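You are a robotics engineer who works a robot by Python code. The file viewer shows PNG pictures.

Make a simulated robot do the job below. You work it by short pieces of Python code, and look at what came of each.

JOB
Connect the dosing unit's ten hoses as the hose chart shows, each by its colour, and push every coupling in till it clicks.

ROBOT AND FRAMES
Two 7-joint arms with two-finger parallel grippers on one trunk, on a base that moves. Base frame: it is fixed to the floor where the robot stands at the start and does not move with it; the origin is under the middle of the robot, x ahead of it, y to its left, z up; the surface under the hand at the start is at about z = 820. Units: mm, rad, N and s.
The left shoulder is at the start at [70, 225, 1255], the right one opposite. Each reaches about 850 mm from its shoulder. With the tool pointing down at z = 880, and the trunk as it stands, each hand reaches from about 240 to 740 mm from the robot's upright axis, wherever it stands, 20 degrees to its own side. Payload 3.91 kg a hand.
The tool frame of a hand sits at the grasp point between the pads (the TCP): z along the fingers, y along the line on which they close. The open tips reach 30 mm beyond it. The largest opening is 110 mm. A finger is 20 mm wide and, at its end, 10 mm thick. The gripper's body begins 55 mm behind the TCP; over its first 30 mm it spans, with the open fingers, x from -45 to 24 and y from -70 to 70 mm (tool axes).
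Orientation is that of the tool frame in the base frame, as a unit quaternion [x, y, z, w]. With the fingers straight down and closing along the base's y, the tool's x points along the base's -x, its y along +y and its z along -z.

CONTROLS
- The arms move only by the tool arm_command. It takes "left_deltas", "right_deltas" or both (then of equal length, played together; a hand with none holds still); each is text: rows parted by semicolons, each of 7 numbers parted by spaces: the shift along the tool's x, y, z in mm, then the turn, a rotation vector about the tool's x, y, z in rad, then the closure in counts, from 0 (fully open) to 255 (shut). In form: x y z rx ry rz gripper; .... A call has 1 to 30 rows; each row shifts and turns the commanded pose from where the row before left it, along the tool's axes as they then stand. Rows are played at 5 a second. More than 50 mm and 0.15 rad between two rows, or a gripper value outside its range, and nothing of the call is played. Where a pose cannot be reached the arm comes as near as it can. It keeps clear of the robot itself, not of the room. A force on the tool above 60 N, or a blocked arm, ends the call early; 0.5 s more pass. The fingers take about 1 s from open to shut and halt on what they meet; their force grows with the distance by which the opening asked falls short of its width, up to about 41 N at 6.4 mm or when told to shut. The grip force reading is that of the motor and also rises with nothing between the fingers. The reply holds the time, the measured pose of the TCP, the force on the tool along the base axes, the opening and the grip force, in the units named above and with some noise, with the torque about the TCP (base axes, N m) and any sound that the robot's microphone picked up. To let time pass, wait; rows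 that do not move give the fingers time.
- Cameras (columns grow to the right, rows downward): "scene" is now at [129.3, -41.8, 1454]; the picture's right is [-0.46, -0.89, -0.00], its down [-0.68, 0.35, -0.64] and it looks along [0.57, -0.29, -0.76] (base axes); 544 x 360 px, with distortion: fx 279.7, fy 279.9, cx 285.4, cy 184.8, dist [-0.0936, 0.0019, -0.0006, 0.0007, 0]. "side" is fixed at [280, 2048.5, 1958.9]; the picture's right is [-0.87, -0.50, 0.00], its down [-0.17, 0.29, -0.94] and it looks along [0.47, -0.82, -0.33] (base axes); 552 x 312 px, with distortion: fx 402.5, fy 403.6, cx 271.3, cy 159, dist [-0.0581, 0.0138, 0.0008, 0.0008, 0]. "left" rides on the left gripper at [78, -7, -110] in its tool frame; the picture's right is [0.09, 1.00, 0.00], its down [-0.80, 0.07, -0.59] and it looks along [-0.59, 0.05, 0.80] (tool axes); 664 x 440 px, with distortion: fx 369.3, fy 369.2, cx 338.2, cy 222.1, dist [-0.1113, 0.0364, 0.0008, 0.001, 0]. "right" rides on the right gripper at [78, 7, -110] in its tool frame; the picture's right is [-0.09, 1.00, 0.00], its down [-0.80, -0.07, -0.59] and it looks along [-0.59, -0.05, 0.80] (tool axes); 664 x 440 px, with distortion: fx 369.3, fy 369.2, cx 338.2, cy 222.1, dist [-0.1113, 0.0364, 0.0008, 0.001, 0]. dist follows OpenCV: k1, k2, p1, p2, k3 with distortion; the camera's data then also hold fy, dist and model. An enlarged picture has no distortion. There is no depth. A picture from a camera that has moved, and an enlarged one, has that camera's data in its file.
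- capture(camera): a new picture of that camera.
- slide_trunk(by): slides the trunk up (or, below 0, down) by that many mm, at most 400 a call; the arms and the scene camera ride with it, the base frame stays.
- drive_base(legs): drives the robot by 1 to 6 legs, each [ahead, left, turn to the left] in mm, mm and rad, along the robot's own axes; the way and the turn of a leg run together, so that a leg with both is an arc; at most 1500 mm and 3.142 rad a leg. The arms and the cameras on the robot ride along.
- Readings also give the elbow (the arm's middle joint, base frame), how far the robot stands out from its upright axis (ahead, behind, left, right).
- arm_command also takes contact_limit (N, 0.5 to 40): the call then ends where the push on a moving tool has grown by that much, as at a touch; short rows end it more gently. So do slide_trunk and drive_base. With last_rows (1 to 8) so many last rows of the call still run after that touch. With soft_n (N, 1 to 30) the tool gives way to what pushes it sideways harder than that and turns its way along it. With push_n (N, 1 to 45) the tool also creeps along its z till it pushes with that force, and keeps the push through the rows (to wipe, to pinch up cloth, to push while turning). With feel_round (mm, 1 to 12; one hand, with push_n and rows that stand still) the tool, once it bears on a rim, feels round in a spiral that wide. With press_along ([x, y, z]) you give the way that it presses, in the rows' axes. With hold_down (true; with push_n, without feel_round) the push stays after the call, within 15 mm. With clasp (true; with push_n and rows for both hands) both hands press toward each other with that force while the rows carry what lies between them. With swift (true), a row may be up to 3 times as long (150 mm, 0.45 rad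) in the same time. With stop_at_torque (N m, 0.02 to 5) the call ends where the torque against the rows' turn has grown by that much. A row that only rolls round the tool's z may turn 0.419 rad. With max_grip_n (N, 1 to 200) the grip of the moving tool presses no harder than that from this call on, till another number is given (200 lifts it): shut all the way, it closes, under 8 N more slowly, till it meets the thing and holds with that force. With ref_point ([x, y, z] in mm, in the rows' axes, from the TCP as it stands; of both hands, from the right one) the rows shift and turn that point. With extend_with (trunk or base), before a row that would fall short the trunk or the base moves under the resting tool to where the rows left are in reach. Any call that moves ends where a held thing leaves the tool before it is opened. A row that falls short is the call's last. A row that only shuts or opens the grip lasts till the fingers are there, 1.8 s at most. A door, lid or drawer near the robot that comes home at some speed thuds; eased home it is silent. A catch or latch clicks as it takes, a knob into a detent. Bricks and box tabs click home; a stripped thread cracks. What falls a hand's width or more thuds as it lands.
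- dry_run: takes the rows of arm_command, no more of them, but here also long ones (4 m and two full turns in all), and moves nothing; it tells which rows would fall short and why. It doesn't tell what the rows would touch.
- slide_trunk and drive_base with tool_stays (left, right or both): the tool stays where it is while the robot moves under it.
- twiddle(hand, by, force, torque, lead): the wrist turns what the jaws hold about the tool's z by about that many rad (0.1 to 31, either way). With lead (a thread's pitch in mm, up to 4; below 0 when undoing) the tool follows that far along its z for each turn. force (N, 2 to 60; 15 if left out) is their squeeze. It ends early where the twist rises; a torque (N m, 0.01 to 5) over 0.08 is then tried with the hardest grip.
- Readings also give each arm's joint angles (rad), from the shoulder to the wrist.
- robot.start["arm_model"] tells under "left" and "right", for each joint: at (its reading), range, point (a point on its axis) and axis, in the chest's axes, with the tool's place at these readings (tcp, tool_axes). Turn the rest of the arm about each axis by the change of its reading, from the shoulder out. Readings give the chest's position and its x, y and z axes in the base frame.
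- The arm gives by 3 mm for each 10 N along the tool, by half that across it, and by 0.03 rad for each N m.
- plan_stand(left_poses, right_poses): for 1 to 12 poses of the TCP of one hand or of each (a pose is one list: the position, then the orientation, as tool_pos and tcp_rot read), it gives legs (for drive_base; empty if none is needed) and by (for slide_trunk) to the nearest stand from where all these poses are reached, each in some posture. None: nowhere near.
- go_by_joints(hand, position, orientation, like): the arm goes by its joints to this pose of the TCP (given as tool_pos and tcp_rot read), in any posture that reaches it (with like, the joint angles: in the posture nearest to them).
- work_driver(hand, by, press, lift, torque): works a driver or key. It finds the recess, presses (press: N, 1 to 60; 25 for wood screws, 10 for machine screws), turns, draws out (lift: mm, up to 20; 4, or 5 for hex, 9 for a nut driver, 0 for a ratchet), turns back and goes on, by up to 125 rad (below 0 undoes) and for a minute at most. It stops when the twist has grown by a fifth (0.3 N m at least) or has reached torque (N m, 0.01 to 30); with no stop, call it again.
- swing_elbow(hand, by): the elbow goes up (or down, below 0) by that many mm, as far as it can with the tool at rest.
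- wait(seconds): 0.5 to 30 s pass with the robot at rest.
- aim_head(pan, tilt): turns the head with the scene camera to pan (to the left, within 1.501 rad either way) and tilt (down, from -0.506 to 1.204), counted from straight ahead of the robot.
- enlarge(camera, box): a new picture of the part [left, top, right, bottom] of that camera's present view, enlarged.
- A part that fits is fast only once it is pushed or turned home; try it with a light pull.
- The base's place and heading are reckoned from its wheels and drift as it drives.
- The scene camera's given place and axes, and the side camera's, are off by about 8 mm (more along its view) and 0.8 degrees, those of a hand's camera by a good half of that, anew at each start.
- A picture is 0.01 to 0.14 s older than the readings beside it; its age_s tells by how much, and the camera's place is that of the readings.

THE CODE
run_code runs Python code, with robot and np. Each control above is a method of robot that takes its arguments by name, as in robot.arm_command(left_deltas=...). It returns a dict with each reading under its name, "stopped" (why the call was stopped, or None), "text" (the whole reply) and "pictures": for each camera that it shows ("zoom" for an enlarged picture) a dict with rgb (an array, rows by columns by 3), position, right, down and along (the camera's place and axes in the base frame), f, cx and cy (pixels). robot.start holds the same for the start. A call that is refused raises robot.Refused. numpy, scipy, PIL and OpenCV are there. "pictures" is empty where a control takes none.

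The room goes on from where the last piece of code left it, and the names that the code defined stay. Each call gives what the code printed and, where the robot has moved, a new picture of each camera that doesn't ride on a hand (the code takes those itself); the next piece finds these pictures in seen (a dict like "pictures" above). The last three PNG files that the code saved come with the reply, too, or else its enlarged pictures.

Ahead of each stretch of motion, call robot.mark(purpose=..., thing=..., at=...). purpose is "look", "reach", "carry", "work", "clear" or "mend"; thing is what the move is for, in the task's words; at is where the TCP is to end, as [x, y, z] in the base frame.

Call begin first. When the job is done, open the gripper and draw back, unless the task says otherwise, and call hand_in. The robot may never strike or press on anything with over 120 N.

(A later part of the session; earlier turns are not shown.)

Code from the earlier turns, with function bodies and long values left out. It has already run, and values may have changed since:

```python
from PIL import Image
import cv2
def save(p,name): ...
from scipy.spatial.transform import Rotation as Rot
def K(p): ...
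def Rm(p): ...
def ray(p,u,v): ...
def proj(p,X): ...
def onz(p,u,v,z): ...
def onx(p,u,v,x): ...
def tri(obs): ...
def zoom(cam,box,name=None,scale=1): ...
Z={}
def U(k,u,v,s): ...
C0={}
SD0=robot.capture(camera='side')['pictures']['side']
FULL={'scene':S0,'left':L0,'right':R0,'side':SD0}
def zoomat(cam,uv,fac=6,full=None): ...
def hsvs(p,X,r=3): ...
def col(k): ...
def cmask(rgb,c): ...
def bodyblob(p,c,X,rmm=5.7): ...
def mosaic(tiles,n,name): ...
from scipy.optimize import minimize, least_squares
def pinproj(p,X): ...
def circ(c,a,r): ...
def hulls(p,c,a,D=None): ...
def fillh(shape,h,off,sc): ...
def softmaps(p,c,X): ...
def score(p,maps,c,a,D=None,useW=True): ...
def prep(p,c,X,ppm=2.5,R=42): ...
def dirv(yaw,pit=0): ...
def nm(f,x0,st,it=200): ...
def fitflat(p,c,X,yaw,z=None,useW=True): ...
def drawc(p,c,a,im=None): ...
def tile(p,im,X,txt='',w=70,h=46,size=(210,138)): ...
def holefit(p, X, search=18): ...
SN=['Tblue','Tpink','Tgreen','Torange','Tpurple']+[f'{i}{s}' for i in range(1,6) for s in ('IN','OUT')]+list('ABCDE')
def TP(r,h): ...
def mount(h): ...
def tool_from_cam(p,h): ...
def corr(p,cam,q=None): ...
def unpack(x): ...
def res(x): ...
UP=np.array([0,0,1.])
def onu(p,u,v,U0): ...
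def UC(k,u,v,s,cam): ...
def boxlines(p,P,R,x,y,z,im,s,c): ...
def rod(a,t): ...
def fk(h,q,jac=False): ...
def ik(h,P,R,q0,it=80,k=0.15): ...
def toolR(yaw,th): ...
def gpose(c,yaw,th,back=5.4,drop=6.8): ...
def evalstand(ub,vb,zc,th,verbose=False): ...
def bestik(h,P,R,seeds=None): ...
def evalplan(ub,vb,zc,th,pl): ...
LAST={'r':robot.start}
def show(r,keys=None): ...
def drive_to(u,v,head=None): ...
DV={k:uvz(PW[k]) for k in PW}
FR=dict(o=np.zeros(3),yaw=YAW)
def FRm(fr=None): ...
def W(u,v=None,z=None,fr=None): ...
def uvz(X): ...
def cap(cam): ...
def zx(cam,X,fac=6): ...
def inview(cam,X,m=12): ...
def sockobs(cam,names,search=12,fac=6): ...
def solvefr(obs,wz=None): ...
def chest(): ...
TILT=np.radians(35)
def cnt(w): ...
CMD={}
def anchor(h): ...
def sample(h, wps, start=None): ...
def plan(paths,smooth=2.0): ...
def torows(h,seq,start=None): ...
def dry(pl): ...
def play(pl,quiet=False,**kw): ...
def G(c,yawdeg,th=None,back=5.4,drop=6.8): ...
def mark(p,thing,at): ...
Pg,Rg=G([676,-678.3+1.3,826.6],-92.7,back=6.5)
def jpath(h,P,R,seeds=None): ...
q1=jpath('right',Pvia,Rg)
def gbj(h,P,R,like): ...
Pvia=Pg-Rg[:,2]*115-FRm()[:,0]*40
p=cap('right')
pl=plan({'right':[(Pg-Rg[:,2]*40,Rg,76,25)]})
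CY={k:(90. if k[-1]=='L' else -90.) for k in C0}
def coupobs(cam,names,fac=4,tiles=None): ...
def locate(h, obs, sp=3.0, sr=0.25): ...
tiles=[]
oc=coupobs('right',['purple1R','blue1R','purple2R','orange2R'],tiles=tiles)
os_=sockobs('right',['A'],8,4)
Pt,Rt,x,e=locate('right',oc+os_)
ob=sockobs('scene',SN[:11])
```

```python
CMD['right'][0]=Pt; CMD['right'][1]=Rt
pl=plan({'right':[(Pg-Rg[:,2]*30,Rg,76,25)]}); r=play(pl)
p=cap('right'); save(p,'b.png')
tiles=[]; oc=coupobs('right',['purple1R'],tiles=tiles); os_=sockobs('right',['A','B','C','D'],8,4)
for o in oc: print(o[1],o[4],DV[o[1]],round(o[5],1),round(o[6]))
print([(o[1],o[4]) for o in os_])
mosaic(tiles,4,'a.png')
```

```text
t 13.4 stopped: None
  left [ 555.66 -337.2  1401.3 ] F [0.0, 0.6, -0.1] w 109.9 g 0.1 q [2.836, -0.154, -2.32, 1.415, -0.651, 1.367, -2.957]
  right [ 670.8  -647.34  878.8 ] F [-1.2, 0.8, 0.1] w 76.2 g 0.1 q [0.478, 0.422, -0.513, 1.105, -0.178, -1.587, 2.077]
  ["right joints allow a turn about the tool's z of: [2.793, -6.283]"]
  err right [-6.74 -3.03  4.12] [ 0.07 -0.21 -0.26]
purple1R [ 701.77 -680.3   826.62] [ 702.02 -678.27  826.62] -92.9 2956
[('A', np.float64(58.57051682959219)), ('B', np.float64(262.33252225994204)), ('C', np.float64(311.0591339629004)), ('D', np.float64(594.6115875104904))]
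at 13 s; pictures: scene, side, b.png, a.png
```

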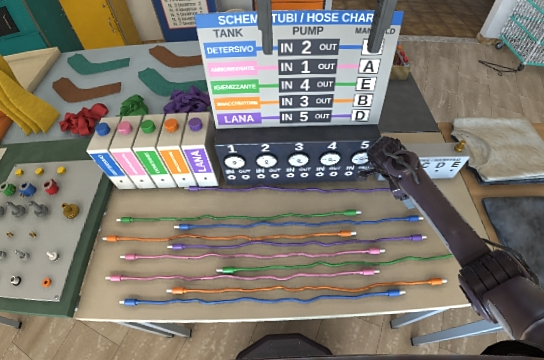

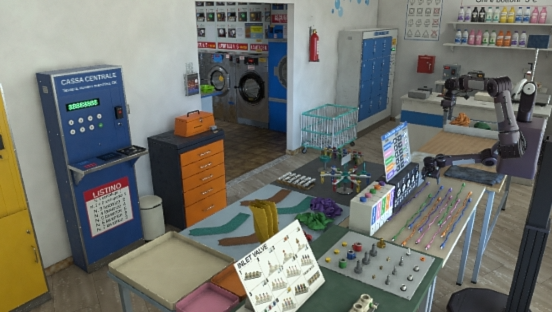

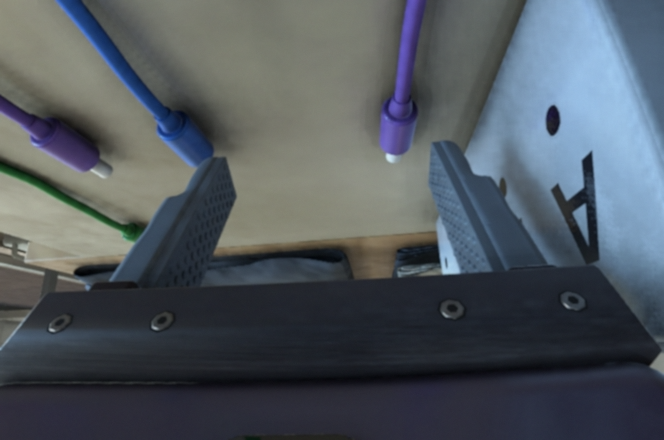

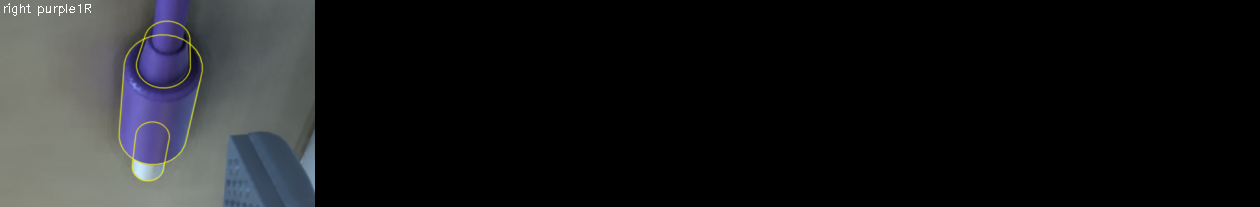

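```python
p=cap('right'); print(uvz(tool_from_cam(p['raw'],'right')[0]),uvz(CMD['right'][0]))
tiles=[]; oc=coupobs('right',['purple1R','purple2R'],tiles=tiles); os_=sockobs('right',['A'],8,4)
for o in oc: print(o[1],o[4],DV[o[1]],round(o[5],1),round(o[6]))
Pt,Rt,x,e=locate('right',oc+os_); print(uvz(Pt),x,e)
print(LAST['r']['chest position'],LAST['r']['chest axes'])
mosaic(tiles,4,'a.png')
```

```text
[ 671.42 -647.25  878.96] [ 677.54 -644.31  874.68]
purple1R [ 701.77 -680.19  826.62] [ 702.02 -678.27  826.62] -92.8 2950
purple2R [ 541.31 -662.95  826.62] [ 542.19 -660.83  826.62] -89.3 4493
[ 671.86 -645.48  878.65] [ 0.64  1.71 -0.32 -0.04  0.02  0.  ] [-0.28  0.35  0.05 -0.05  0.12 -0.16]
[87.9, -291.2, 1359.6] [[0.9941, -0.1084, -0.0038], [0.1084, 0.9941, 0.0015], [0.0036, -0.0019, 1.0]]
at 13 s; pictures: a.png
```

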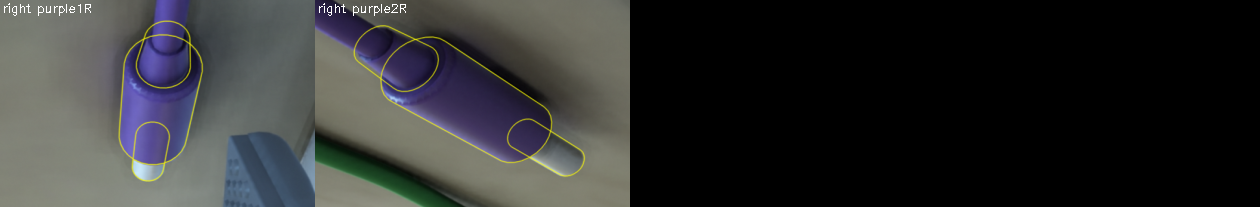

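```python
CMD['right'][0]=Pt; CMD['right'][1]=Rt
seq=plan({'right':[(Pg+UP*3,Rg,76,6)]},1)['right']+[(Pg+UP*z,Rg,76) for z in(2,1,0,-1,-2,-3,-4,-5)]
r=play({'right':seq},contact_limit=4)
print(uvz(Pg),uvz(CMD['right'][0]))
p=cap('right'); save(p,'a.png')
```

```text
t 16.5 stopped: stopped in row 13 (right hand): the force on the tool changed by as much as was asked; the commanded pose now lies on the row's line, as far along as the tool got
  left [ 555.76 -337.19 1401.2 ] F [0.1, 0.4, 1.1] w 109.9 g 0.0 q [2.836, -0.154, -2.321, 1.414, -0.651, 1.367, -2.957]
  right [ 675.59 -662.59  851.  ] F [-0.7, -0.4, 1.5] w 76.2 g 0.1 q [0.524, 0.408, -0.559, 0.955, -0.155, -1.477, 2.065]
  ["right joints allow a turn about the tool's z of: [4.189, -6.283]", "stopped in row 13 (right hand): the force on the tool changed by as much as was asked; the commanded pose now lies on the row's line, as far along as the tool got"]
[ 676.73 -661.5   850.11] [ 676.45 -662.8   849.81]
at 16 s; pictures: scene, side, a.png
```

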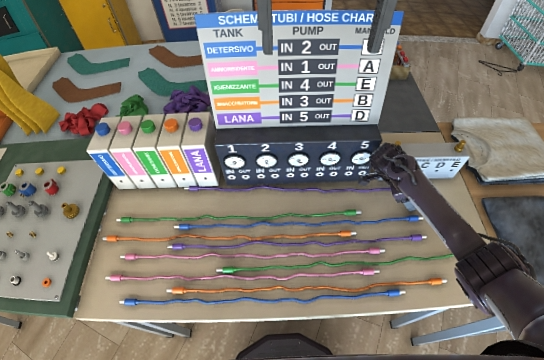

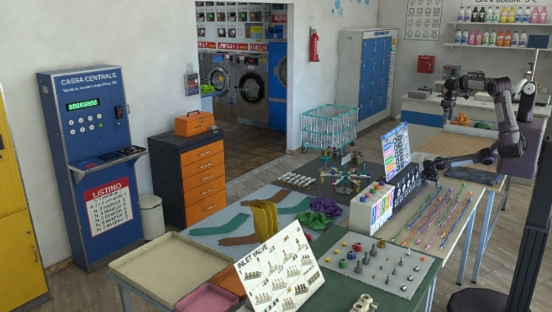

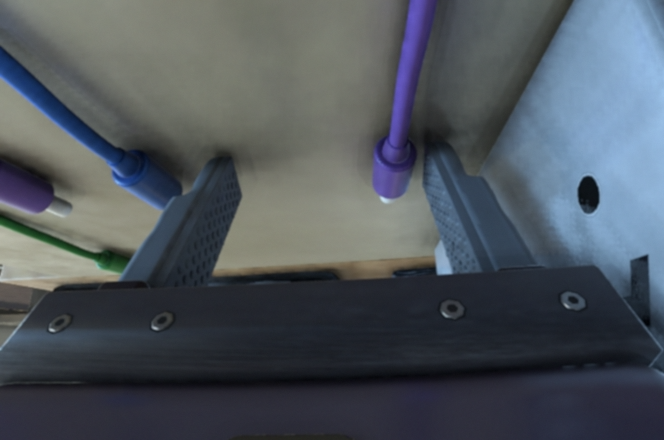

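```python
tiles=[]; oc=coupobs('right',['purple1R'],tiles=tiles); os_=sockobs('right',['A'],8,2.5)
Pt,Rt,x,e=locate('right',oc+os_); print(uvz(Pt),x,e,'corner',uvz(Pt+Rt@[10,0,30]))
P,R,w=CMD['right']; P1=P+UP*1.0
mark('reach','purple hose, right coupling',P1)
seq=[(P1,R,w_) for w_ in(70,58,46,34,22,10,0,0,0)]
r=play({'right':seq})
p=cap('right'); save(p,'a.png')
pz=zx('right',P1+R@[0,0,22],3); save(pz,'b.png')
```

```text
[ 677.24 -661.1   849.76] [ 0.14  1.9   1.13 -0.05  0.05 -0.  ] [-0.26  0.47  0.12 -0.2 ] corner [ 676.75 -670.19  819.48]
t 19.2 stopped: None
  left [ 555.66 -337.2  1401.4 ] F [0.4, -0.2, -0.1] w 109.9 g 0.0 q [2.836, -0.152, -2.32, 1.415, -0.651, 1.367, -2.957]
  right [ 676.52 -663.69  851.2 ] F [-1.2, -0.2, 1.0] w 13.5 g 32.0 q [0.527, 0.407, -0.562, 0.949, -0.155, -1.484, 2.061]
  ["right joints allow a turn about the tool's z of: [4.189, -6.283]"]
  err right [ 0.07 -0.89  0.39] [-0.34  0.38 -0.07]
at 19 s; pictures: scene, side, a.png, b.png
```

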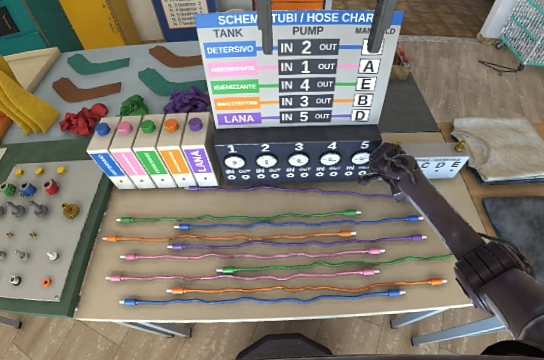

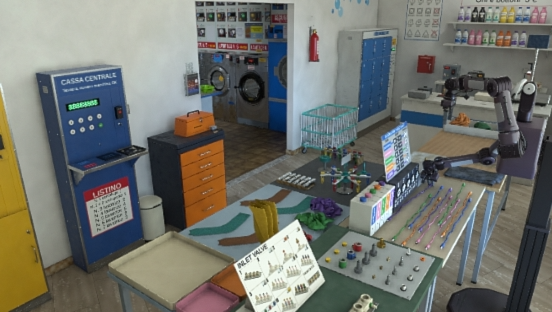

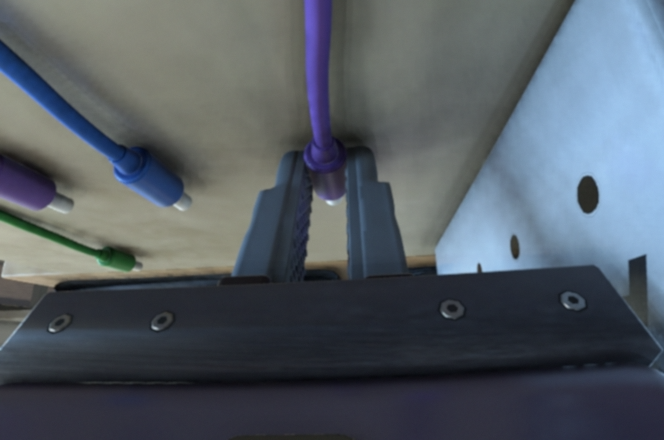

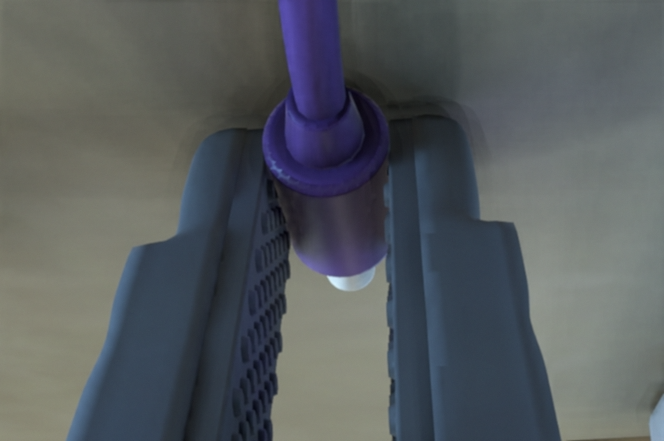

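```python
from scipy.ndimage import map_coordinates
TH=np.linspace(0,2*np.pi,48,endpoint=False)
def toolcam(p,h):
    # the same picture with its camera given in the tool frame
    P0,R0=tool_from_cam(p['raw'],h); o=dict(p); o['position']=R0.T@(p['position']-P0); o['right'],o['down'],o['along']=Rm(p)@R0; return o
def handzoom(h):
    cap(h); P0,R0=tool_from_cam(FULL[h],h); return toolcam(zx(h,P0+R0@[0,0,26],4),h)
def inhand_pose(x):
    th=TILT+np.radians(x[3]); a=np.array([-np.cos(th),np.radians(x[4]),np.sin(th)]); return np.array(x[:3]),a/np.linalg.norm(a)
def nominal_inhand(back=5.4,drop=6.8):
    P,R=gpose(np.zeros(3),0,TILT,back,drop); return np.r_[R.T@(-P),0,0]
def polysample(H,step):
    H=H.astype(float); E=np.roll(H,-1,0)-H; L=np.linalg.norm(E,axis=1); c=np.r_[0,np.cumsum(L)]; s=np.arange(0,c[-1],step)
    i=np.searchsorted(c,s,'right')-1; pt=H[i]+E[i]*((s-c[i])/L[i])[:,None]; n=np.c_[E[i,1],-E[i,0]]/L[i,None]
    n*=np.sign(((pt-H.mean(0))*n).sum(1))[:,None]; return pt,n
def sdist(H,pts):
    H=H.astype(float); E=np.roll(H,-1,0)-H; L=np.linalg.norm(E,axis=1); k=L>1e-6; n=np.c_[E[k,1],-E[k,0]]/L[k,None]
    n*=np.sign(((H[k]-H.mean(0))*n).sum(1))[:,None]; return ((pts[:,None,:]-H[k][None])*n[None]).sum(2).max(1)
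def inhand(h,c,x0=None,p=None,sig=(3,.7,3,4,1.5),name=None):
    p=p or handzoom(h); x0=nominal_inhand() if x0 is None else np.array(x0,float); x=x0.copy()
    rgb=cv2.GaussianBlur(p['rgb'].astype(np.float32),(0,0),1.0); s=p['f']/np.linalg.norm(x[:3]-p['position'])
    ch=(rgb+8)/(rgb+8).sum(2,keepdims=True); m=cmask(p['rgb'],c)>0
    u0=pinproj(p,x[:3]); yy,xx=np.mgrid[:m.shape[0],:m.shape[1]]; near=np.hypot(xx-u0[0],yy-u0[1])<12*s
    d=np.median(ch[m&near],0)-np.array([.335,.335,.33]); Cm=((ch-1/3)@d)/(d@d); Wm=rgb.min(2)/120
    for rng in(3.5,2,1.2,0.8):
        H=hulls(p,*inhand_pose(x)); E=[]
        ax=pinproj(p,inhand_pose(x)[0]+inhand_pose(x)[1]*20)-pinproj(p,x[:3]); ax/=np.linalg.norm(ax)
        for part,img in(('body',Cm),('stem',Wm)):
            pt,n=polysample(H[part],0.5*s); al=n@ax
            if part=='body':
                rear=(pt-pinproj(p,inhand_pose(x)[0]-inhand_pose(x)[1]*14))@ax<1.0*s
                k=((al>0.45)|rear)&(al>-0.88)
            else: k=(sdist(H['body'],pt)>0.5*s)&(al>0)
            t=np.arange(-rng*s,rng*s,0.5)
            for a,b in zip(pt[k],n[k]):
                pr=map_coordinates(img,[a[1]+t*b[1],a[0]+t*b[0]],order=1,mode='nearest'); g=-np.gradient(pr)*2*s; i=np.argmax(g)
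                if 0<i<len(t)-1 and g[i]>0.25: E.append((part,a+t[i]*b,min(1,g[i]/0.8)))
        pb=np.array([e[1] for e in E if e[0]=='body']).reshape(-1,2); wb=np.array([e[2] for e in E if e[0]=='body'])
        pw=np.array([e[1] for e in E if e[0]=='stem']).reshape(-1,2); ww=np.array([e[2] for e in E if e[0]=='stem'])
        def f(x):
            H=hulls(p,*inhand_pose(x)); return np.r_[sdist(H['body'],pb)*wb/s/0.3,sdist(H['stem'],pw)*ww/s/0.25,(x-x0)/sig]
        so=least_squares(f,x,loss='cauchy',diff_step=None,x_scale=1.,jac=lambda x:np.array([(f(x+e*0.05)-f(x-e*0.05))/0.1 for e in np.eye(5)]).T); x=so.x
    im=drawc(p,*inhand_pose(x))
    for e in E: cv2.circle(im,tuple(np.round(e[1]).astype(int)),1,(255,0,0),-1)
    if name: Image.fromarray(im).save(name)
    c_,a_=inhand_pose(x); n0=nominal_inhand(0,0); f0=inhand_pose(n0)[1]; up0=np.cross(f0,[0,1,0]); up0*=-np.sign(up0[2]); dd=c_-n0[:3]
    print(h,'in hand: ahead of corner %.1f, above corner %.1f, side %.2f, pitch %.1f yaw %.1f | edges %d+%d rms %.2f'%(dd@f0,dd@up0,x[1],x[3],x[4],len(pb),len(pw),np.sqrt(np.mean(so.fun[:-5]**2))))
    return x,im
IH={}
IH['right'],_=inhand('right','purple',nominal_inhand(7,6.3),name='a.png')
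```

```text
right in hand: ahead of corner 6.9, above corner 6.1, side -0.33, pitch -0.8 yaw 0.1 | edges 63+17 rms 0.34
at 19 s; pictures: a.png
```

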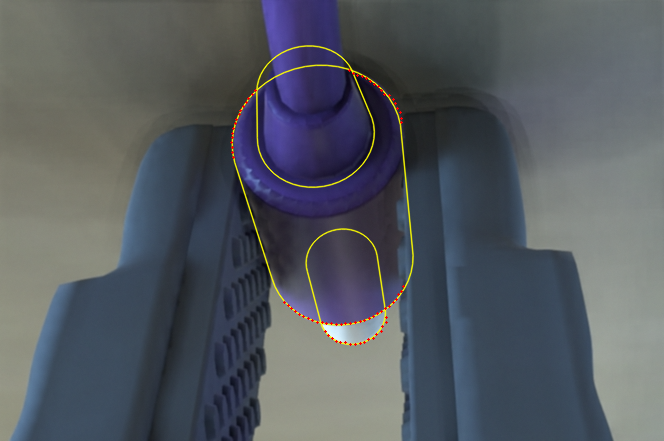

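```python
def H(h,c,yawdeg,pitdeg=0,ih=None):
    # tool pose that puts the held coupling's centre at c (unit frame) with that heading
    x=IH[h] if ih is None else ih; cc,a=inhand_pose(x)
    R=toolR(FR['yaw']+np.radians(yawdeg),TILT+np.radians(x[3]+pitdeg))
    return W(c)-R@cc,R
wp=[(*H('right',[645,-678,900],-85,5),0,25),(*H('right',[545,-685,1090],-40,25),0,32)]
pl=plan({'right':wp}); print(dry(pl))
mark('carry','purple hose',wp[-1][0])
r=play(pl)
cap('scene'); zoom('scene',[130,100,460,320],'a.png',2); zoom('side',[345,110,500,255],'b.png',2)
```

```text
(13, 'every row is in reach')
t 22.9 stopped: None
  left [ 555.57 -337.21 1401.3 ] F [-0.2, -0.5, -0.4] w 109.9 g 0.0 q [2.834, -0.154, -2.325, 1.41, -0.649, 1.368, -2.96]
  right [ 524.18 -667.8  1108.7 ] F [0.2, -0.3, 0.6] w 14.6 g 38.0 q [-0.93, 1.375, 0.48, 2.452, -0.494, -1.398, 2.197]
  ["right joints allow a turn about the tool's z of: [1.047, -5.934]"]
  err right [-2.26  1.21  3.15] [-0.33  0.36 -0.28]
at 23 s; pictures: scene, side, a.png, b.png
```

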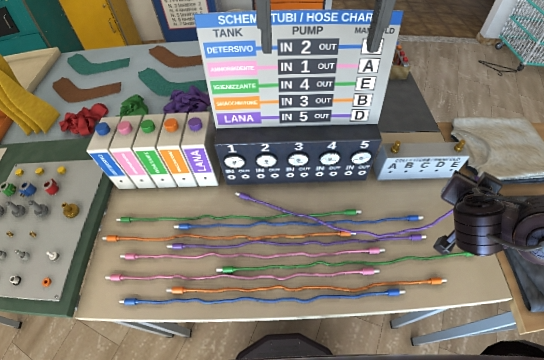

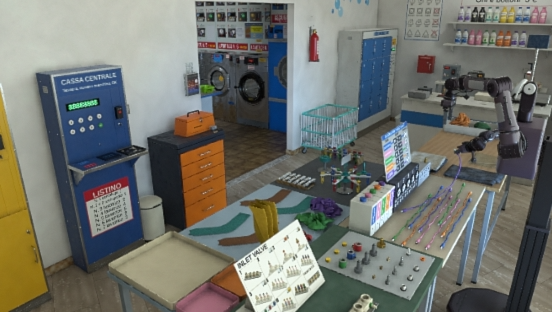

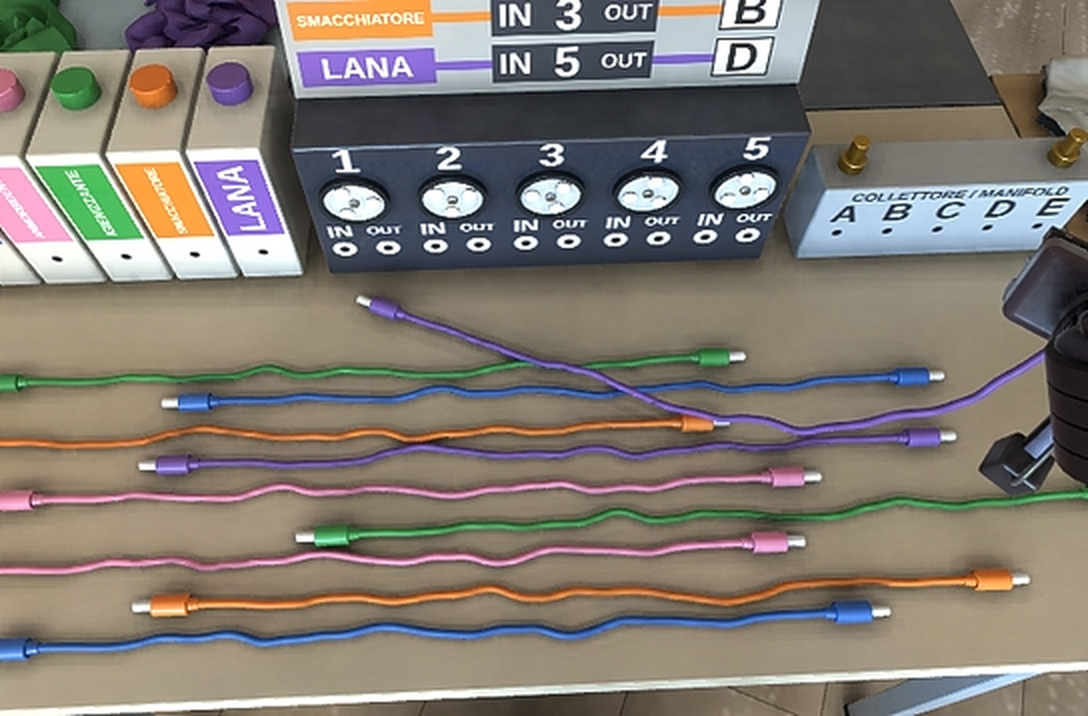

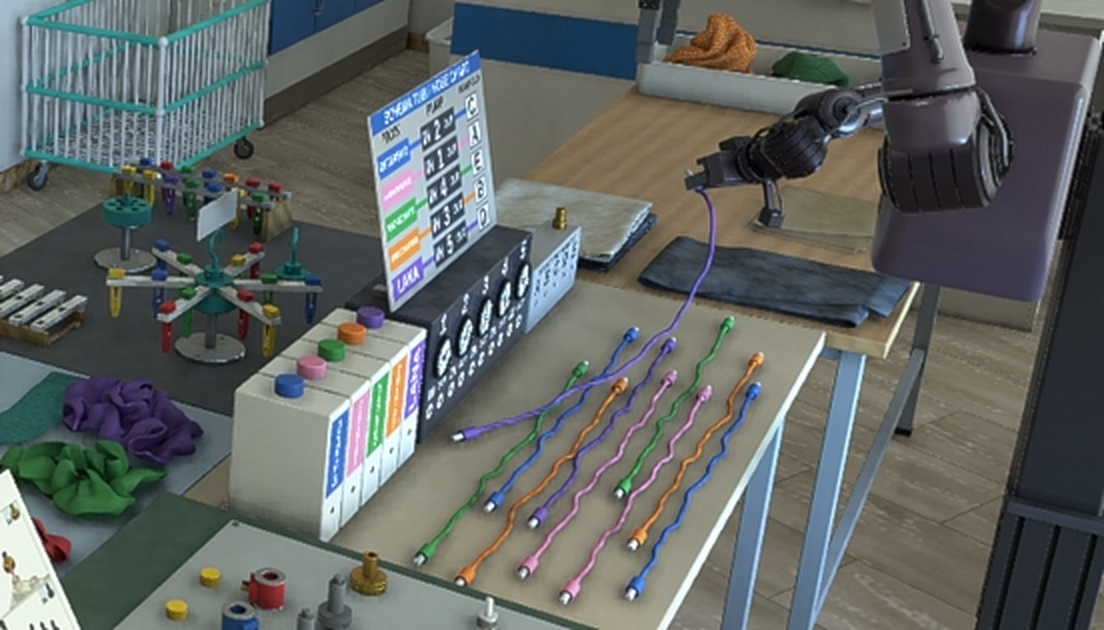

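```python
IH['right'],im=inhand('right','purple',IH['right'],name='b.png')
Sc=cap('scene'); print(uvz(onz(Sc,245.5,197,826.6)))
DV['purple1L']=uvz(onz(Sc,245.5,197,826.6)); CY['purple1L']=68
tiles=[]; oc=coupobs('scene',['purple1L','green1R','green1L','blue1R'],tiles=tiles)
for o in oc: print(o[1],o[4],DV[o[1]],round(o[5],1),round(o[6]))
mosaic(tiles,4,'a.png')
```

```text
right in hand: ahead of corner 15.2, above corner 2.0, side -0.90, pitch -7.0 yaw 0.1 | edges 59+14 rms 0.67
[ 694.16 -181.59  826.6 ]
purple1L [ 696.65 -178.48  826.6 ] [ 694.16 -181.59  826.6 ] 65.3 2352
green1R [ 629.62 -489.01  826.62] [ 629.58 -489.28  826.62] -90.0 2602
green1L [629.84 170.63 826.62] [629.58 171.15 826.62] 90.1 2295
blue1R [ 601.86 -669.42  826.62] [ 602.02 -669.65  826.62] -90.1 2499
at 23 s; pictures: b.png, a.png
```

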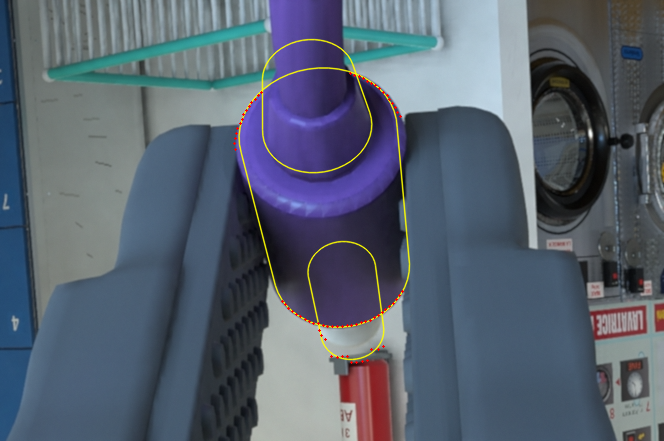

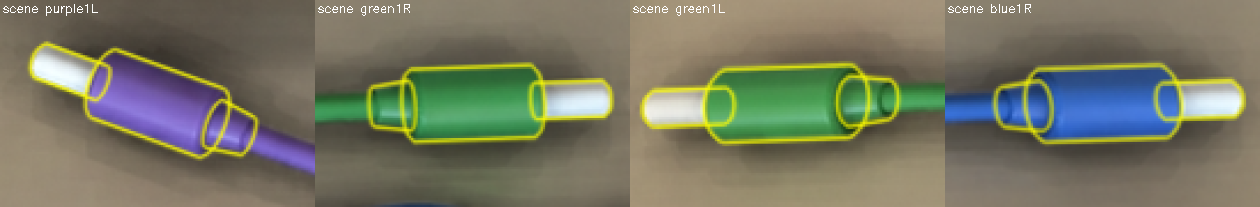

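```python
IH['right']=nominal_inhand(6.9,6.1)+[0,-.33,0,-.8,0]
DV['purple1L']=oc[0][4]; CY['purple1L']=65.3
def hullpts(w,bump=55):
    pts=[]
    for xs,ys,zs in(((-22,22),(-55,55),(-55,-75)),((-24,24),(-56,56),(-75,-110)),((-45,0),(-bump,bump),(-58,-110)),((-10,10),(-w/2-10,w/2+10),(30,10)),((-11,11),(-w/2-15,w/2+15),(10,-55)),((65,105),(-25,25),(-100,-140))):
        pts+=[[a,b,c] for a in xs for b in ys for c in zs]
    return np.array(pts,float)
def extent(P,R,w): X=uvz(P+hullpts(w)@R.T); return 'max u %.0f at z %.0f, min z %.1f'%(X[:,0].max(),X[X[:,0].argmax(),2],X[:,2].min())
ps=np.radians(56); c=DV['purple1L']+15*np.array([-np.sin(ps),np.cos(ps),0])
PgL,RgL=G(c,56,back=6.5,drop=6.3); print(uvz(PgL),extent(PgL,RgL,58))
PviaL=PgL-RgL[:,2]*90-FRm()[:,0]*25
qL=jpath('left',PviaL,RgL)
Cc,Rc=chest(); print(bestik('left',Rc.T@(PgL-Cc),Rc.T@RgL)[:2])
```

```text
[ 675.54 -182.96  850.61] max u 723 at z 924, min z 820.3
goal [ 0.59  0.16 -1.19  1.36  0.29 -1.76  1.7 ] 0.24833134139181134
[ 552. -335. 1404.] z [ 0. -0. -1.] wrist [ 551. -335. 1594.] elbow [ 286. -113. 1634.]
[ 586. -414. 1328.] z [ 0.06 -0.25 -0.97] wrist [ 575. -367. 1512.] elbow [ 357. -103. 1598.]
[ 599. -499. 1286.] z [ 0.1  -0.57 -0.82] wrist [ 581. -391. 1442.] elbow [ 417.  -93. 1544.]
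[ 617. -560. 1278.] z [ 0.19 -0.81 -0.55] wrist [ 580. -406. 1383.] elbow [ 459.  -82. 1475.]
[ 660. -574. 1278.] z [ 0.42 -0.86 -0.29] wrist [ 580. -411. 1333.] elbow [ 481.  -71. 1397.]
[ 718. -532. 1247.] z [ 0.72 -0.67 -0.18] wrist [ 582. -404. 1282.] elbow [ 481.  -59. 1316.]
[ 755. -443. 1164.] z [ 0.9  -0.3  -0.32] wrist [ 584. -386. 1225.] elbow [ 459.  -48. 1238.]
[ 728. -331. 1042.] z [ 0.78  0.13 -0.61] wrist [ 580. -356. 1158.] elbow [ 416.  -36. 1169.]
[ 622. -226.  924.] z [ 0.32  0.48 -0.82] wrist [ 561. -316. 1080.] elbow [ 357.  -24. 1114.]
(np.float64(0.5113466899092574), array([ 0.66,  0.11, -1.08,  0.99, -0.31, -1.45,  2.16]))
at 23 s; pictures: none, as the robot has not moved
```

```python
SDc=corr(SD0,'side')
print('chart top L',uvz(tri([(Sc,194.5,13.5),(Z['sd1'],545/2.4,120/2.4)])[0]),'bottom L',uvz(tri([(Sc,216,130),(Z['sd1'],568/2.4,318/2.4)])[0]))
print(dry(plan({'left':[(PviaL,RgL,58,40)]})))
Cc,Rc=chest(); q0=np.array(LAST['r']['left_joint angles'])
res_=[]
for u,v,z,yw,th in[(u,v,z,yw,th) for u in(480,560) for v in(-220,-100,50) for z in(950,1050) for yw in(0,30,56) for th in(15,35)]:
    Pp,Rr=G([u,v,z],yw,np.radians(th)); sc,q1_,_=bestik('left',Rc.T@(Pp-Cc),Rc.T@Rr)
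    if sc<0.1: continue
    T=[fk('left',q0+t*(q1_-q0)) for t in np.linspace(0,1,15)]; X=np.array([uvz(Cc+Rc@p) for p,r,_ in T]); tip=np.array([uvz(Cc+Rc@(p+30*r[:,2])) for p,r,_ in T])
    d=X[-1]-X[0]; d/=np.linalg.norm(d); dev=np.linalg.norm(np.cross(X-X[0],d),axis=1).max()
    res_.append((round(dev),round(tip[:,0].max()),round(tip[:,1].min()),(u,v,z,yw,th),round(sc,2),q1_.round(2).tolist()))
for x in sorted(res_)[:14]: print(x)
```

```text
chart top L [ 864.44 -122.76 1294.77] bottom L [ 800.18 -122.21 1023.41]
(15, 'every row is in reach')
(58, 603, -335, (560, -100, 1050, 0, 15), np.float64(0.19), [1.75, 0.86, -1.87, 2.11, -1.28, -0.23, 2.79])
(132, 565, -414, (480, 50, 1050, 0, 15), np.float64(0.17), [-0.27, 1.59, 0.15, 2.34, -1.28, -0.25, 2.3])
(148, 584, -414, (480, 50, 950, 0, 15), np.float64(0.34), [-0.03, 1.38, -0.37, 2.17, -1.09, -0.51, 2.04])
(166, 631, -460, (560, 50, 1050, 0, 35), np.float64(0.23), [-0.42, 1.3, 0.27, 2.29, -1.03, -0.59, 1.93])
(176, 568, -455, (480, -220, 950, 0, 35), np.float64(0.32), [0.44, 0.66, -1.21, 2.2, -0.79, -1.49, 2.07])
(192, 595, -488, (560, -220, 950, 0, 35), np.float64(0.5), [0.45, 0.57, -1.02, 2.01, -0.82, -1.37, 1.92])
(206, 722, -532, (480, 50, 950, 56, 35), np.float64(0.29), [0.01, 1.06, -0.93, 2.22, 0.87, -1.63, 1.21])
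(207, 670, -501, (560, 50, 950, 30, 35), np.float64(0.41), [-0.14, 0.91, -0.23, 2.1, -0.82, -1.2, 1.98])
(208, 623, -492, (560, -100, 950, 0, 35), np.float64(0.35), [0.12, 0.89, -0.66, 2.16, -0.61, -1.12, 1.6])
(217, 745, -580, (560, 50, 1050, 56, 35), np.float64(0.14), [0.02, 0.72, -0.34, 2.22, 0.26, -1.86, 1.19])
(221, 759, -567, (560, 50, 950, 56, 35), np.float64(0.39), [-0.02, 0.76, -0.53, 2.03, 0.34, -1.62, 1.31])
(228, 599, -524, (480, -220, 950, 30, 35), np.float64(0.15), [0.51, 0.5, -1.42, 2.07, -0.0, -1.85, 1.87])
(236, 685, -543, (560, -100, 950, 30, 35), np.float64(0.43), [0.25, 0.74, -0.97, 2.09, 0.17, -1.57, 1.39])
(237, 570, -497, (480, -100, 950, 30, 35), np.float64(0.26), [0.04, 0.73, -0.75, 2.25, -0.78, -1.66, 2.2])
at 23 s; pictures: scene, side
```

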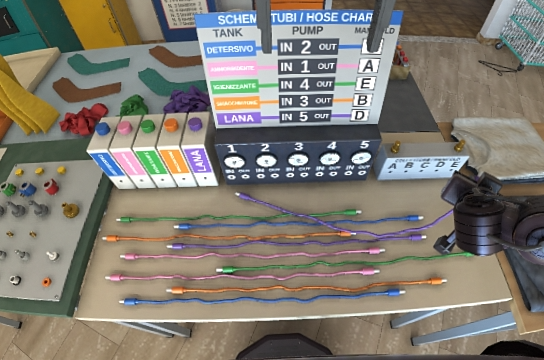

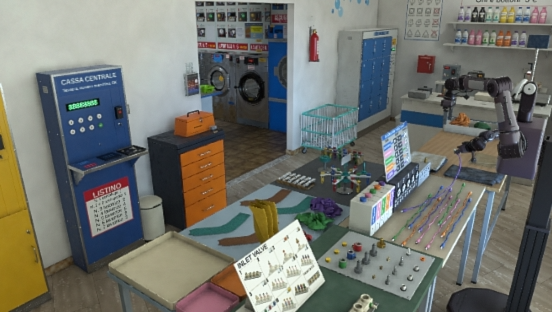

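```python
Pm,Rm_=G([575,-185,985],8,np.radians(28))
qL=jpath('left',Pm,Rm_,[np.array([0.45,0.57,-1.02,2.01,-0.82,-1.37,1.92])])
```

```text
goal [ 0.08  0.25 -0.47  2.05 -0.68 -1.62  1.33] 0.3917510152448409
[ 552. -335. 1404.] z [ 0. -0. -1.] wrist [ 551. -335. 1594.] elbow [ 286. -113. 1634.]
[ 538. -411. 1290.] z [-0.07 -0.18 -0.98] wrist [ 552. -376. 1476.] elbow [ 371. -101. 1588.]
[ 492. -488. 1230.] z [-0.15 -0.45 -0.88] wrist [ 520. -404. 1398.] elbow [ 437.  -87. 1515.]
[ 457. -548. 1228.] z [-0.15 -0.71 -0.69] wrist [ 486. -414. 1359.] elbow [ 476.  -72. 1425.]
[ 468. -572. 1254.] z [-0.01 -0.88 -0.47] wrist [ 469. -404. 1343.] elbow [ 482.  -57. 1327.]
[ 525. -545. 1261.] z [ 0.27 -0.9  -0.35] wrist [ 473. -374. 1326.] elbow [ 456.  -40. 1232.]
[ 593. -464. 1214.] z [ 0.56 -0.72 -0.42] wrist [ 487. -328. 1294.] elbow [ 399.  -23. 1151.]
[ 618. -338. 1116.] z [ 0.66 -0.37 -0.66] wrist [ 493. -268. 1241.] elbow [ 319.   -5. 1094.]
[ 564. -186. 1009.] z [ 0.46  0.07 -0.88] wrist [ 476. -199. 1177.] elbow [ 224.   13. 1068.]
at 23 s; pictures: none, as the robot has not moved
```

```python
Pp,Rr=Rc.T@(Pm-Cc),Rc.T@Rm_
for s in ([1.75,0.86,-1.87,2.11,-1.28,-0.23,2.79],[1.4,0.85,-1.7,2.1,-1.25,-0.6,2.6],[1.0,0.8,-1.45,2.1,-1.1,-0.9,2.4],[0.6,0.7,-1.2,2.1,-0.9,-1.3,2.1],[0.3,1.0,-0.9,2.1,-1.1,-0.9,2.2]):
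    q1_,err,mg,_=ik('left',Pp,Rr,s,30,0)
    T=[fk('left',q0+t*(q1_-q0)) for t in np.linspace(0,1,15)]; X=np.array([uvz(Cc+Rc@p) for p,r,_ in T]); tip=np.array([uvz(Cc+Rc@(p+30*r[:,2])) for p,r,_ in T])
    d=X[-1]-X[0]; d/=np.linalg.norm(d); dev=np.linalg.norm(np.cross(X-X[0],d),axis=1).max()
    print(q1_,round(err,1),mg.min().round(2),'dev',round(dev),'tip u',tip[:,0].min().round(),tip[:,0].max().round(),'v',tip[:,1].min().round())
```

```text
[ 1.22  0.54 -1.55  1.94 -1.47 -0.83  3.  ] 13.4 0.0 dev 79 tip u 552.0 603.0 v -344.0
[ 1.21  0.54 -1.54  1.94 -1.47 -0.83  3.  ] 13.1 0.0 dev 79 tip u 552.0 603.0 v -345.0
[ 1.21  0.54 -1.54  1.94 -1.47 -0.84  3.  ] 13.1 0.0 dev 80 tip u 552.0 603.0 v -346.0
[ 0.1  -0.01 -0.24  1.95 -1.47 -1.74  1.8 ] 0.0 0.0 dev 291 tip u 435.0 616.0 v -582.0
[ 1.2   0.54 -1.53  1.94 -1.47 -0.84  3.  ] 13.3 0.0 dev 80 tip u 552.0 602.0 v -347.0
at 23 s; pictures: none, as the robot has not moved
```

```python
res_=[]
for u,v,z,yw,th in[(u,v,z,yw,th) for u in(590,620) for v in(-190,-140) for z in(940,980) for yw in(0,15) for th in(35,45)]:
    Pm_,Rm2=G([u,v,z],yw,np.radians(th)); Pp,Rr=Rc.T@(Pm_-Cc),Rc.T@Rm2
    for s in ([1.4,0.85,-1.7,2.1,-1.25,-0.6,2.6],[1.0,0.8,-1.45,2.1,-1.1,-0.9,2.4],[0.7,0.8,-1.3,2.0,-0.9,-1.0,2.1]):
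        q1_,err,mg,_=ik('left',Pp,Rr,s,25,0.03)
        if err>1 or mg.min()<0.2: continue
        T=[fk('left',q0+t*(q1_-q0)) for t in np.linspace(0,1,15)]; X=np.array([uvz(Cc+Rc@p) for p,r,_ in T]); tip=np.array([uvz(Cc+Rc@(p+30*r[:,2])) for p,r,_ in T])
        d=X[-1]-X[0]; d/=np.linalg.norm(d); dev=np.linalg.norm(np.cross(X-X[0],d),axis=1).max()
        res_.append((round(dev),round(tip[:,0].max()),round(tip[:,1].min()),(u,v,z,yw,th),mg.min().round(2),q1_.round(2).tolist()))
for x in sorted(res_)[:40:2]: print(x)
```

```text
(89, 645, -349, (620, -190, 980, 0, 35), np.float64(0.31), [1.28, 0.61, -1.67, 1.91, -1.13, -0.89, 2.69])
(101, 651, -345, (620, -140, 980, 0, 35), np.float64(0.47), [1.27, 0.8, -1.68, 1.99, -1.0, -0.86, 2.52])
(106, 658, -361, (620, -190, 940, 0, 35), np.float64(0.47), [1.19, 0.61, -1.7, 1.84, -0.94, -0.94, 2.53])
(109, 656, -359, (620, -190, 980, 0, 45), np.float64(0.5), [1.22, 0.67, -1.74, 1.99, -0.84, -1.13, 2.5])
(116, 646, -348, (590, -140, 940, 0, 35), np.float64(0.5), [1.18, 0.82, -1.75, 2.01, -0.81, -0.96, 2.41])
(122, 617, -368, (590, -140, 980, 0, 35), np.float64(0.36), [0.99, 0.84, -1.39, 2.07, -1.1, -0.99, 2.46])
(123, 661, -355, (590, -190, 940, 0, 45), np.float64(0.52), [1.23, 0.65, -1.95, 2.0, -0.57, -1.19, 2.41])
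(123, 675, -366, (620, -190, 940, 0, 45), np.float64(0.59), [1.22, 0.65, -1.89, 1.92, -0.55, -1.12, 2.33])
(129, 626, -392, (590, -190, 940, 0, 35), np.float64(0.49), [0.91, 0.67, -1.43, 1.93, -0.98, -1.1, 2.38])
(131, 650, -399, (620, -190, 940, 0, 35), np.float64(0.52), [0.95, 0.65, -1.43, 1.84, -0.94, -1.04, 2.31])
(134, 628, -389, (590, -190, 980, 0, 45), np.float64(0.43), [1.0, 0.74, -1.57, 2.08, -0.75, -1.25, 2.29])
(135, 651, -397, (620, -190, 980, 0, 45), np.float64(0.51), [1.02, 0.72, -1.55, 2.0, -0.72, -1.19, 2.24])
(137, 635, -383, (590, -140, 940, 0, 35), np.float64(0.5), [0.92, 0.86, -1.46, 2.01, -0.81, -1.02, 2.23])
(138, 658, -390, (620, -140, 940, 0, 35), np.float64(0.6), [0.94, 0.82, -1.44, 1.92, -0.82, -0.97, 2.19])
(141, 653, -389, (590, -190, 940, 0, 45), np.float64(0.5), [1.08, 0.72, -1.82, 2.01, -0.37, -1.22, 2.11])
(142, 642, -379, (590, -140, 980, 0, 45), np.float64(0.35), [1.05, 0.95, -1.68, 2.16, -0.45, -1.16, 2.05])
(144, 670, -402, (620, -190, 940, 0, 45), np.float64(0.58), [1.05, 0.71, -1.73, 1.93, -0.39, -1.16, 2.05])
(150, 633, -426, (620, -190, 980, 0, 35), np.float64(0.23), [0.76, 0.59, -1.08, 1.89, -1.23, -1.14, 2.33])
(153, 661, -387, (590, -140, 940, 0, 45), np.float64(0.44), [1.07, 0.91, -1.87, 2.07, -0.11, -1.13, 1.84])
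(153, 676, -398, (620, -140, 940, 0, 45), np.float64(0.52), [1.02, 0.88, -1.74, 1.99, -0.22, -1.08, 1.87])
at 23 s; pictures: none, as the robot has not moved
```

```python
Pm,Rm_=G([610,-190,940],0,np.radians(35))
mark('reach','purple hose, left coupling',PgL)
r=gbj('left',Pm,Rm_,[1.05,0.63,-1.55,1.87,-0.95,-1.0,2.42])
pl=plan({'left':[(PgL-RgL[:,2]*70-FRm()[:,0]*8,RgL,62,25),(PgL-RgL[:,2]*32,RgL,58,18)]}); print(dry(pl))
print([extent(*s) for s in pl['left']])
```

```text
t 30.4 stopped: None
  left [ 595.56 -190.15  964.2 ] F [1.0, -0.1, -0.6] w 109.9 g 0.1 q [0.969, 0.658, -1.468, 1.885, -0.967, -1.051, 2.377]
  right [ 524.52 -668.06 1108.4 ] F [0.2, 0.9, -0.4] w 14.6 g 38.2 q [-0.866, 1.377, 0.435, 2.445, -0.578, -1.396, 2.269]
  err [-0.03 -0.15  0.69] [0.02 0.27 0.1 ]
(13, 'every row is in reach')
['max u 624 at z 943, min z 931.5', 'max u 634 at z 938, min z 926.7', 'max u 645 at z 932, min z 920.2', 'max u 656 at z 925, min z 913.6', 'max u 665 at z 919, min z 907.1', 'max u 674 at z 912, min z 900.6', 'max u 681 at z 906, min z 894.1', 'max u 686 at z 899, min z 887.6', 'max u 691 at z 892, min z 880.6', 'max u 697 at z 883, min z 871.1', 'max u 705 at z 963, min z 859.1', 'max u 711 at z 953, min z 849.8', 'max u 713 at z 950, min z 846.5']
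at 30 s; pictures: scene, side
```

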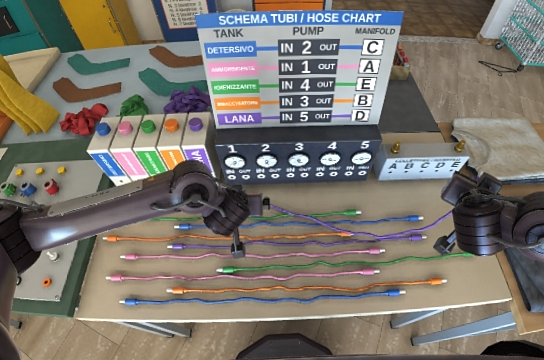

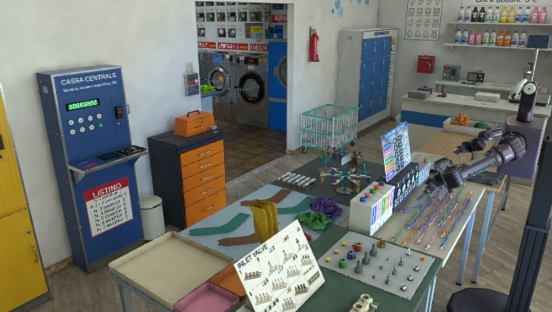

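```python
CAL=[]
def goodsock(ob): return [o for o in ob if 48<o[4]<85 and o[5]>40]
p=cap('left'); save(p,'a.png')
ob=goodsock(sockobs('left',SN,8,4)); print([(o[1],round(o[4])) for o in ob])
Pt,Rt,x,e=locate('left',ob); print(uvz(Pt),uvz(CMD['left'][0]),x,e.std()); CAL.append(('left',FULL['left'],ob,list(CMD['left'])))
r=play(pl)
p=cap('left'); save(p,'b.png')
tiles=[]; oc=coupobs('left',['purple1L'],tiles=tiles); ob=goodsock(sockobs('left',SN,8,4)); print([(o[1],round(o[4])) for o in ob])
for o in oc: print(o[1],o[4],DV[o[1]],round(o[5],1),round(o[6]))
Pt,Rt,x,e=locate('left',oc+ob); print(uvz(Pt),uvz(CMD['left'][0]),x,e)
mosaic(tiles,2,'c.png')
```

```text
[('Tgreen', 67), ('Torange', 67), ('1IN', 66), ('1OUT', 66), ('2IN', 65), ('2OUT', 65), ('3OUT', 65), ('4IN', 65), ('4OUT', 66)]
[ 594.76 -189.48  961.95] [ 595.58 -190.    963.51] [ 0.7  -1.01 -0.32  0.08 -0.01  0.04] 0.16043718010042765
t 33.5 stopped: None
  left [ 665.13 -198.12  876.  ] F [0.1, 0.2, 0.1] w 57.7 g 0.0 q [0.721, 0.087, -1.045, 1.007, -0.852, -1.503, 2.658]
  right [ 524.34 -668.28 1108.4 ] F [0.2, -0.6, -0.1] w 14.6 g 38.2 q [-0.86, 1.368, 0.433, 2.449, -0.578, -1.398, 2.258]
  ["left joints allow a turn about the tool's z of: [6.283, -2.269]"]
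  err left [-0.14  0.05 -0.82] [ 0.34 -0.08  0.  ]
[('Tpurple', 64), ('1IN', 65), ('2IN', 69)]
purple1L [ 693.66 -181.16  826.6 ] [ 696.65 -178.48  826.6 ] 64.7 2823
[ 664.37 -197.51  876.56] [ 665.27 -198.17  876.82] [ 1.6  -0.37  0.61 -0.09  0.12 -0.07] [ 1.13  2.7   0.06 -0.32 -0.27 -0.11 -0.21 -0.04]
at 33 s; pictures: scene, side, a.png, b.png, c.png
```

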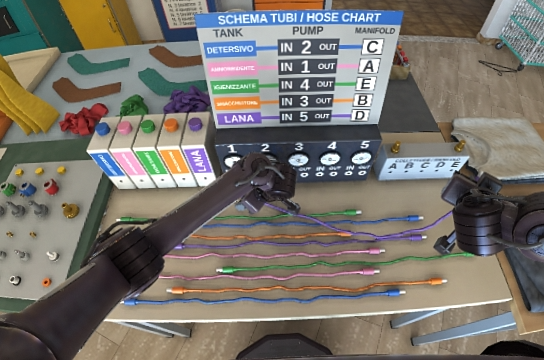

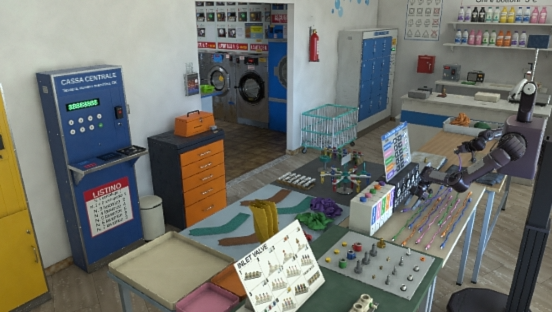

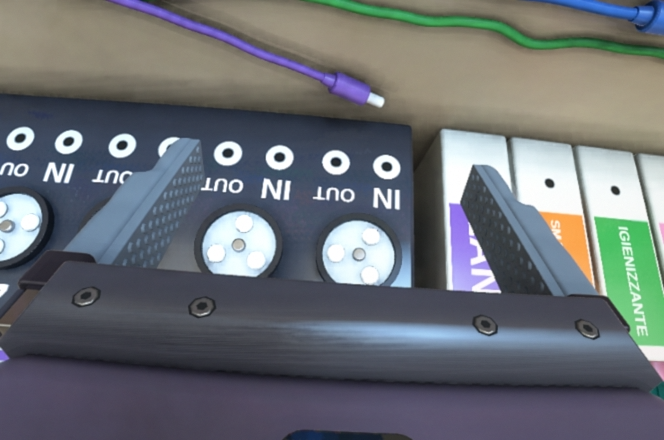

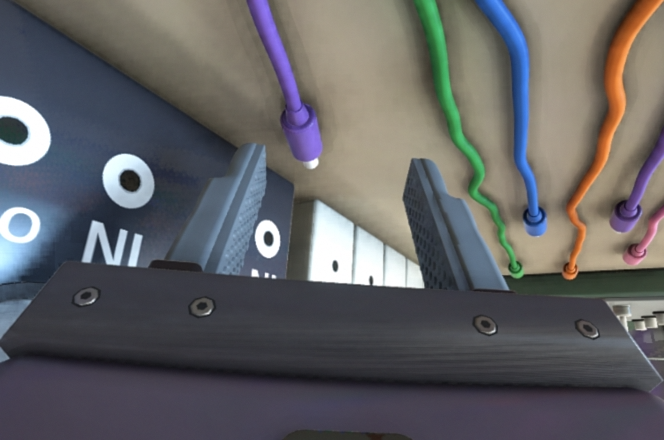

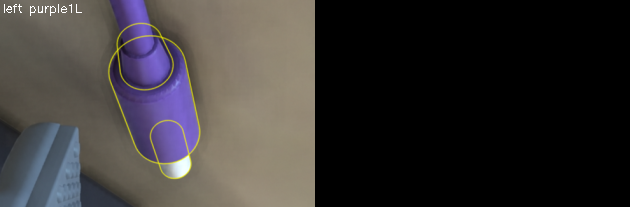

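```python
def rebase(h,Pt,Rt,X):
    P0,R0=tool_from_cam(FULL[h],h); return Pt+Rt@R0.T@(X-P0)
def truecam(h,p,Pt,Rt):
    o=toolcam(p,h); o['position']=Pt+Rt@o['position']; o['right'],o['down'],o['along']=Rm(o)@Rt.T; return o
Pt,Rt,x,e=locate('left',ob); print(uvz(Pt),x)
pc=truecam('left',oc[0][2],Pt,Rt); cL=uvz(onz(pc,*oc[0][3],826.6)); print(cL)
CMD['left'][0]=Pt
c=cL+14*np.array([-np.sin(ps),np.cos(ps),0]); PgL,RgL=G(c,56,back=6.3,drop=6.3); print(extent(PgL,RgL,58))
seq=plan({'left':[(PgL+UP*3,RgL,58,6)]},1)['left']+[(PgL+UP*z,RgL,58) for z in(2,1,0,-1,-2,-3,-4)]
seq+=[(PgL+UP*(-4+0.8),RgL,w) for w in(52,40,28,14,0,0,0)]
r=play({'left':seq},contact_limit=3,last_rows=7)
print(uvz(CMD['left'][0]),uvz(PgL))
IH['left'],im=inhand('left','purple',nominal_inhand(6.3,6.3),name='a.png')
```

```text
[ 664.54 -197.55  876.3 ] [ 1.77 -0.42  0.36 -0.09  0.    0.  ]
[ 695.8  -181.01  826.6 ]
max u 723 at z 924, min z 820.3
t 38.2 stopped: None
  left [ 676.88 -186.5   851.6 ] F [0.2, -0.5, -0.4] w 14.5 g 41.3 q [0.761, 0.082, -1.136, 0.899, -0.759, -1.382, 2.615]
  right [ 524.54 -668.26 1108.3 ] F [0.2, 0.5, -0.6] w 14.6 g 37.7 q [-0.86, 1.368, 0.433, 2.449, -0.578, -1.398, 2.258]
  ["left joints allow a turn about the tool's z of: [6.283, -2.094]", 'a touch in row 12; it went on from row 14']
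  err left [ 1.25 -0.62  4.19] [0.12 0.06 0.1 ]
[ 675.63 -185.88  847.41] [ 675.63 -185.88  850.61]
left in hand: ahead of corner 5.8, above corner 5.5, side 0.08, pitch -0.7 yaw 0.9 | edges 65+16 rms 0.34
at 39 s; pictures: scene, side, a.png
```

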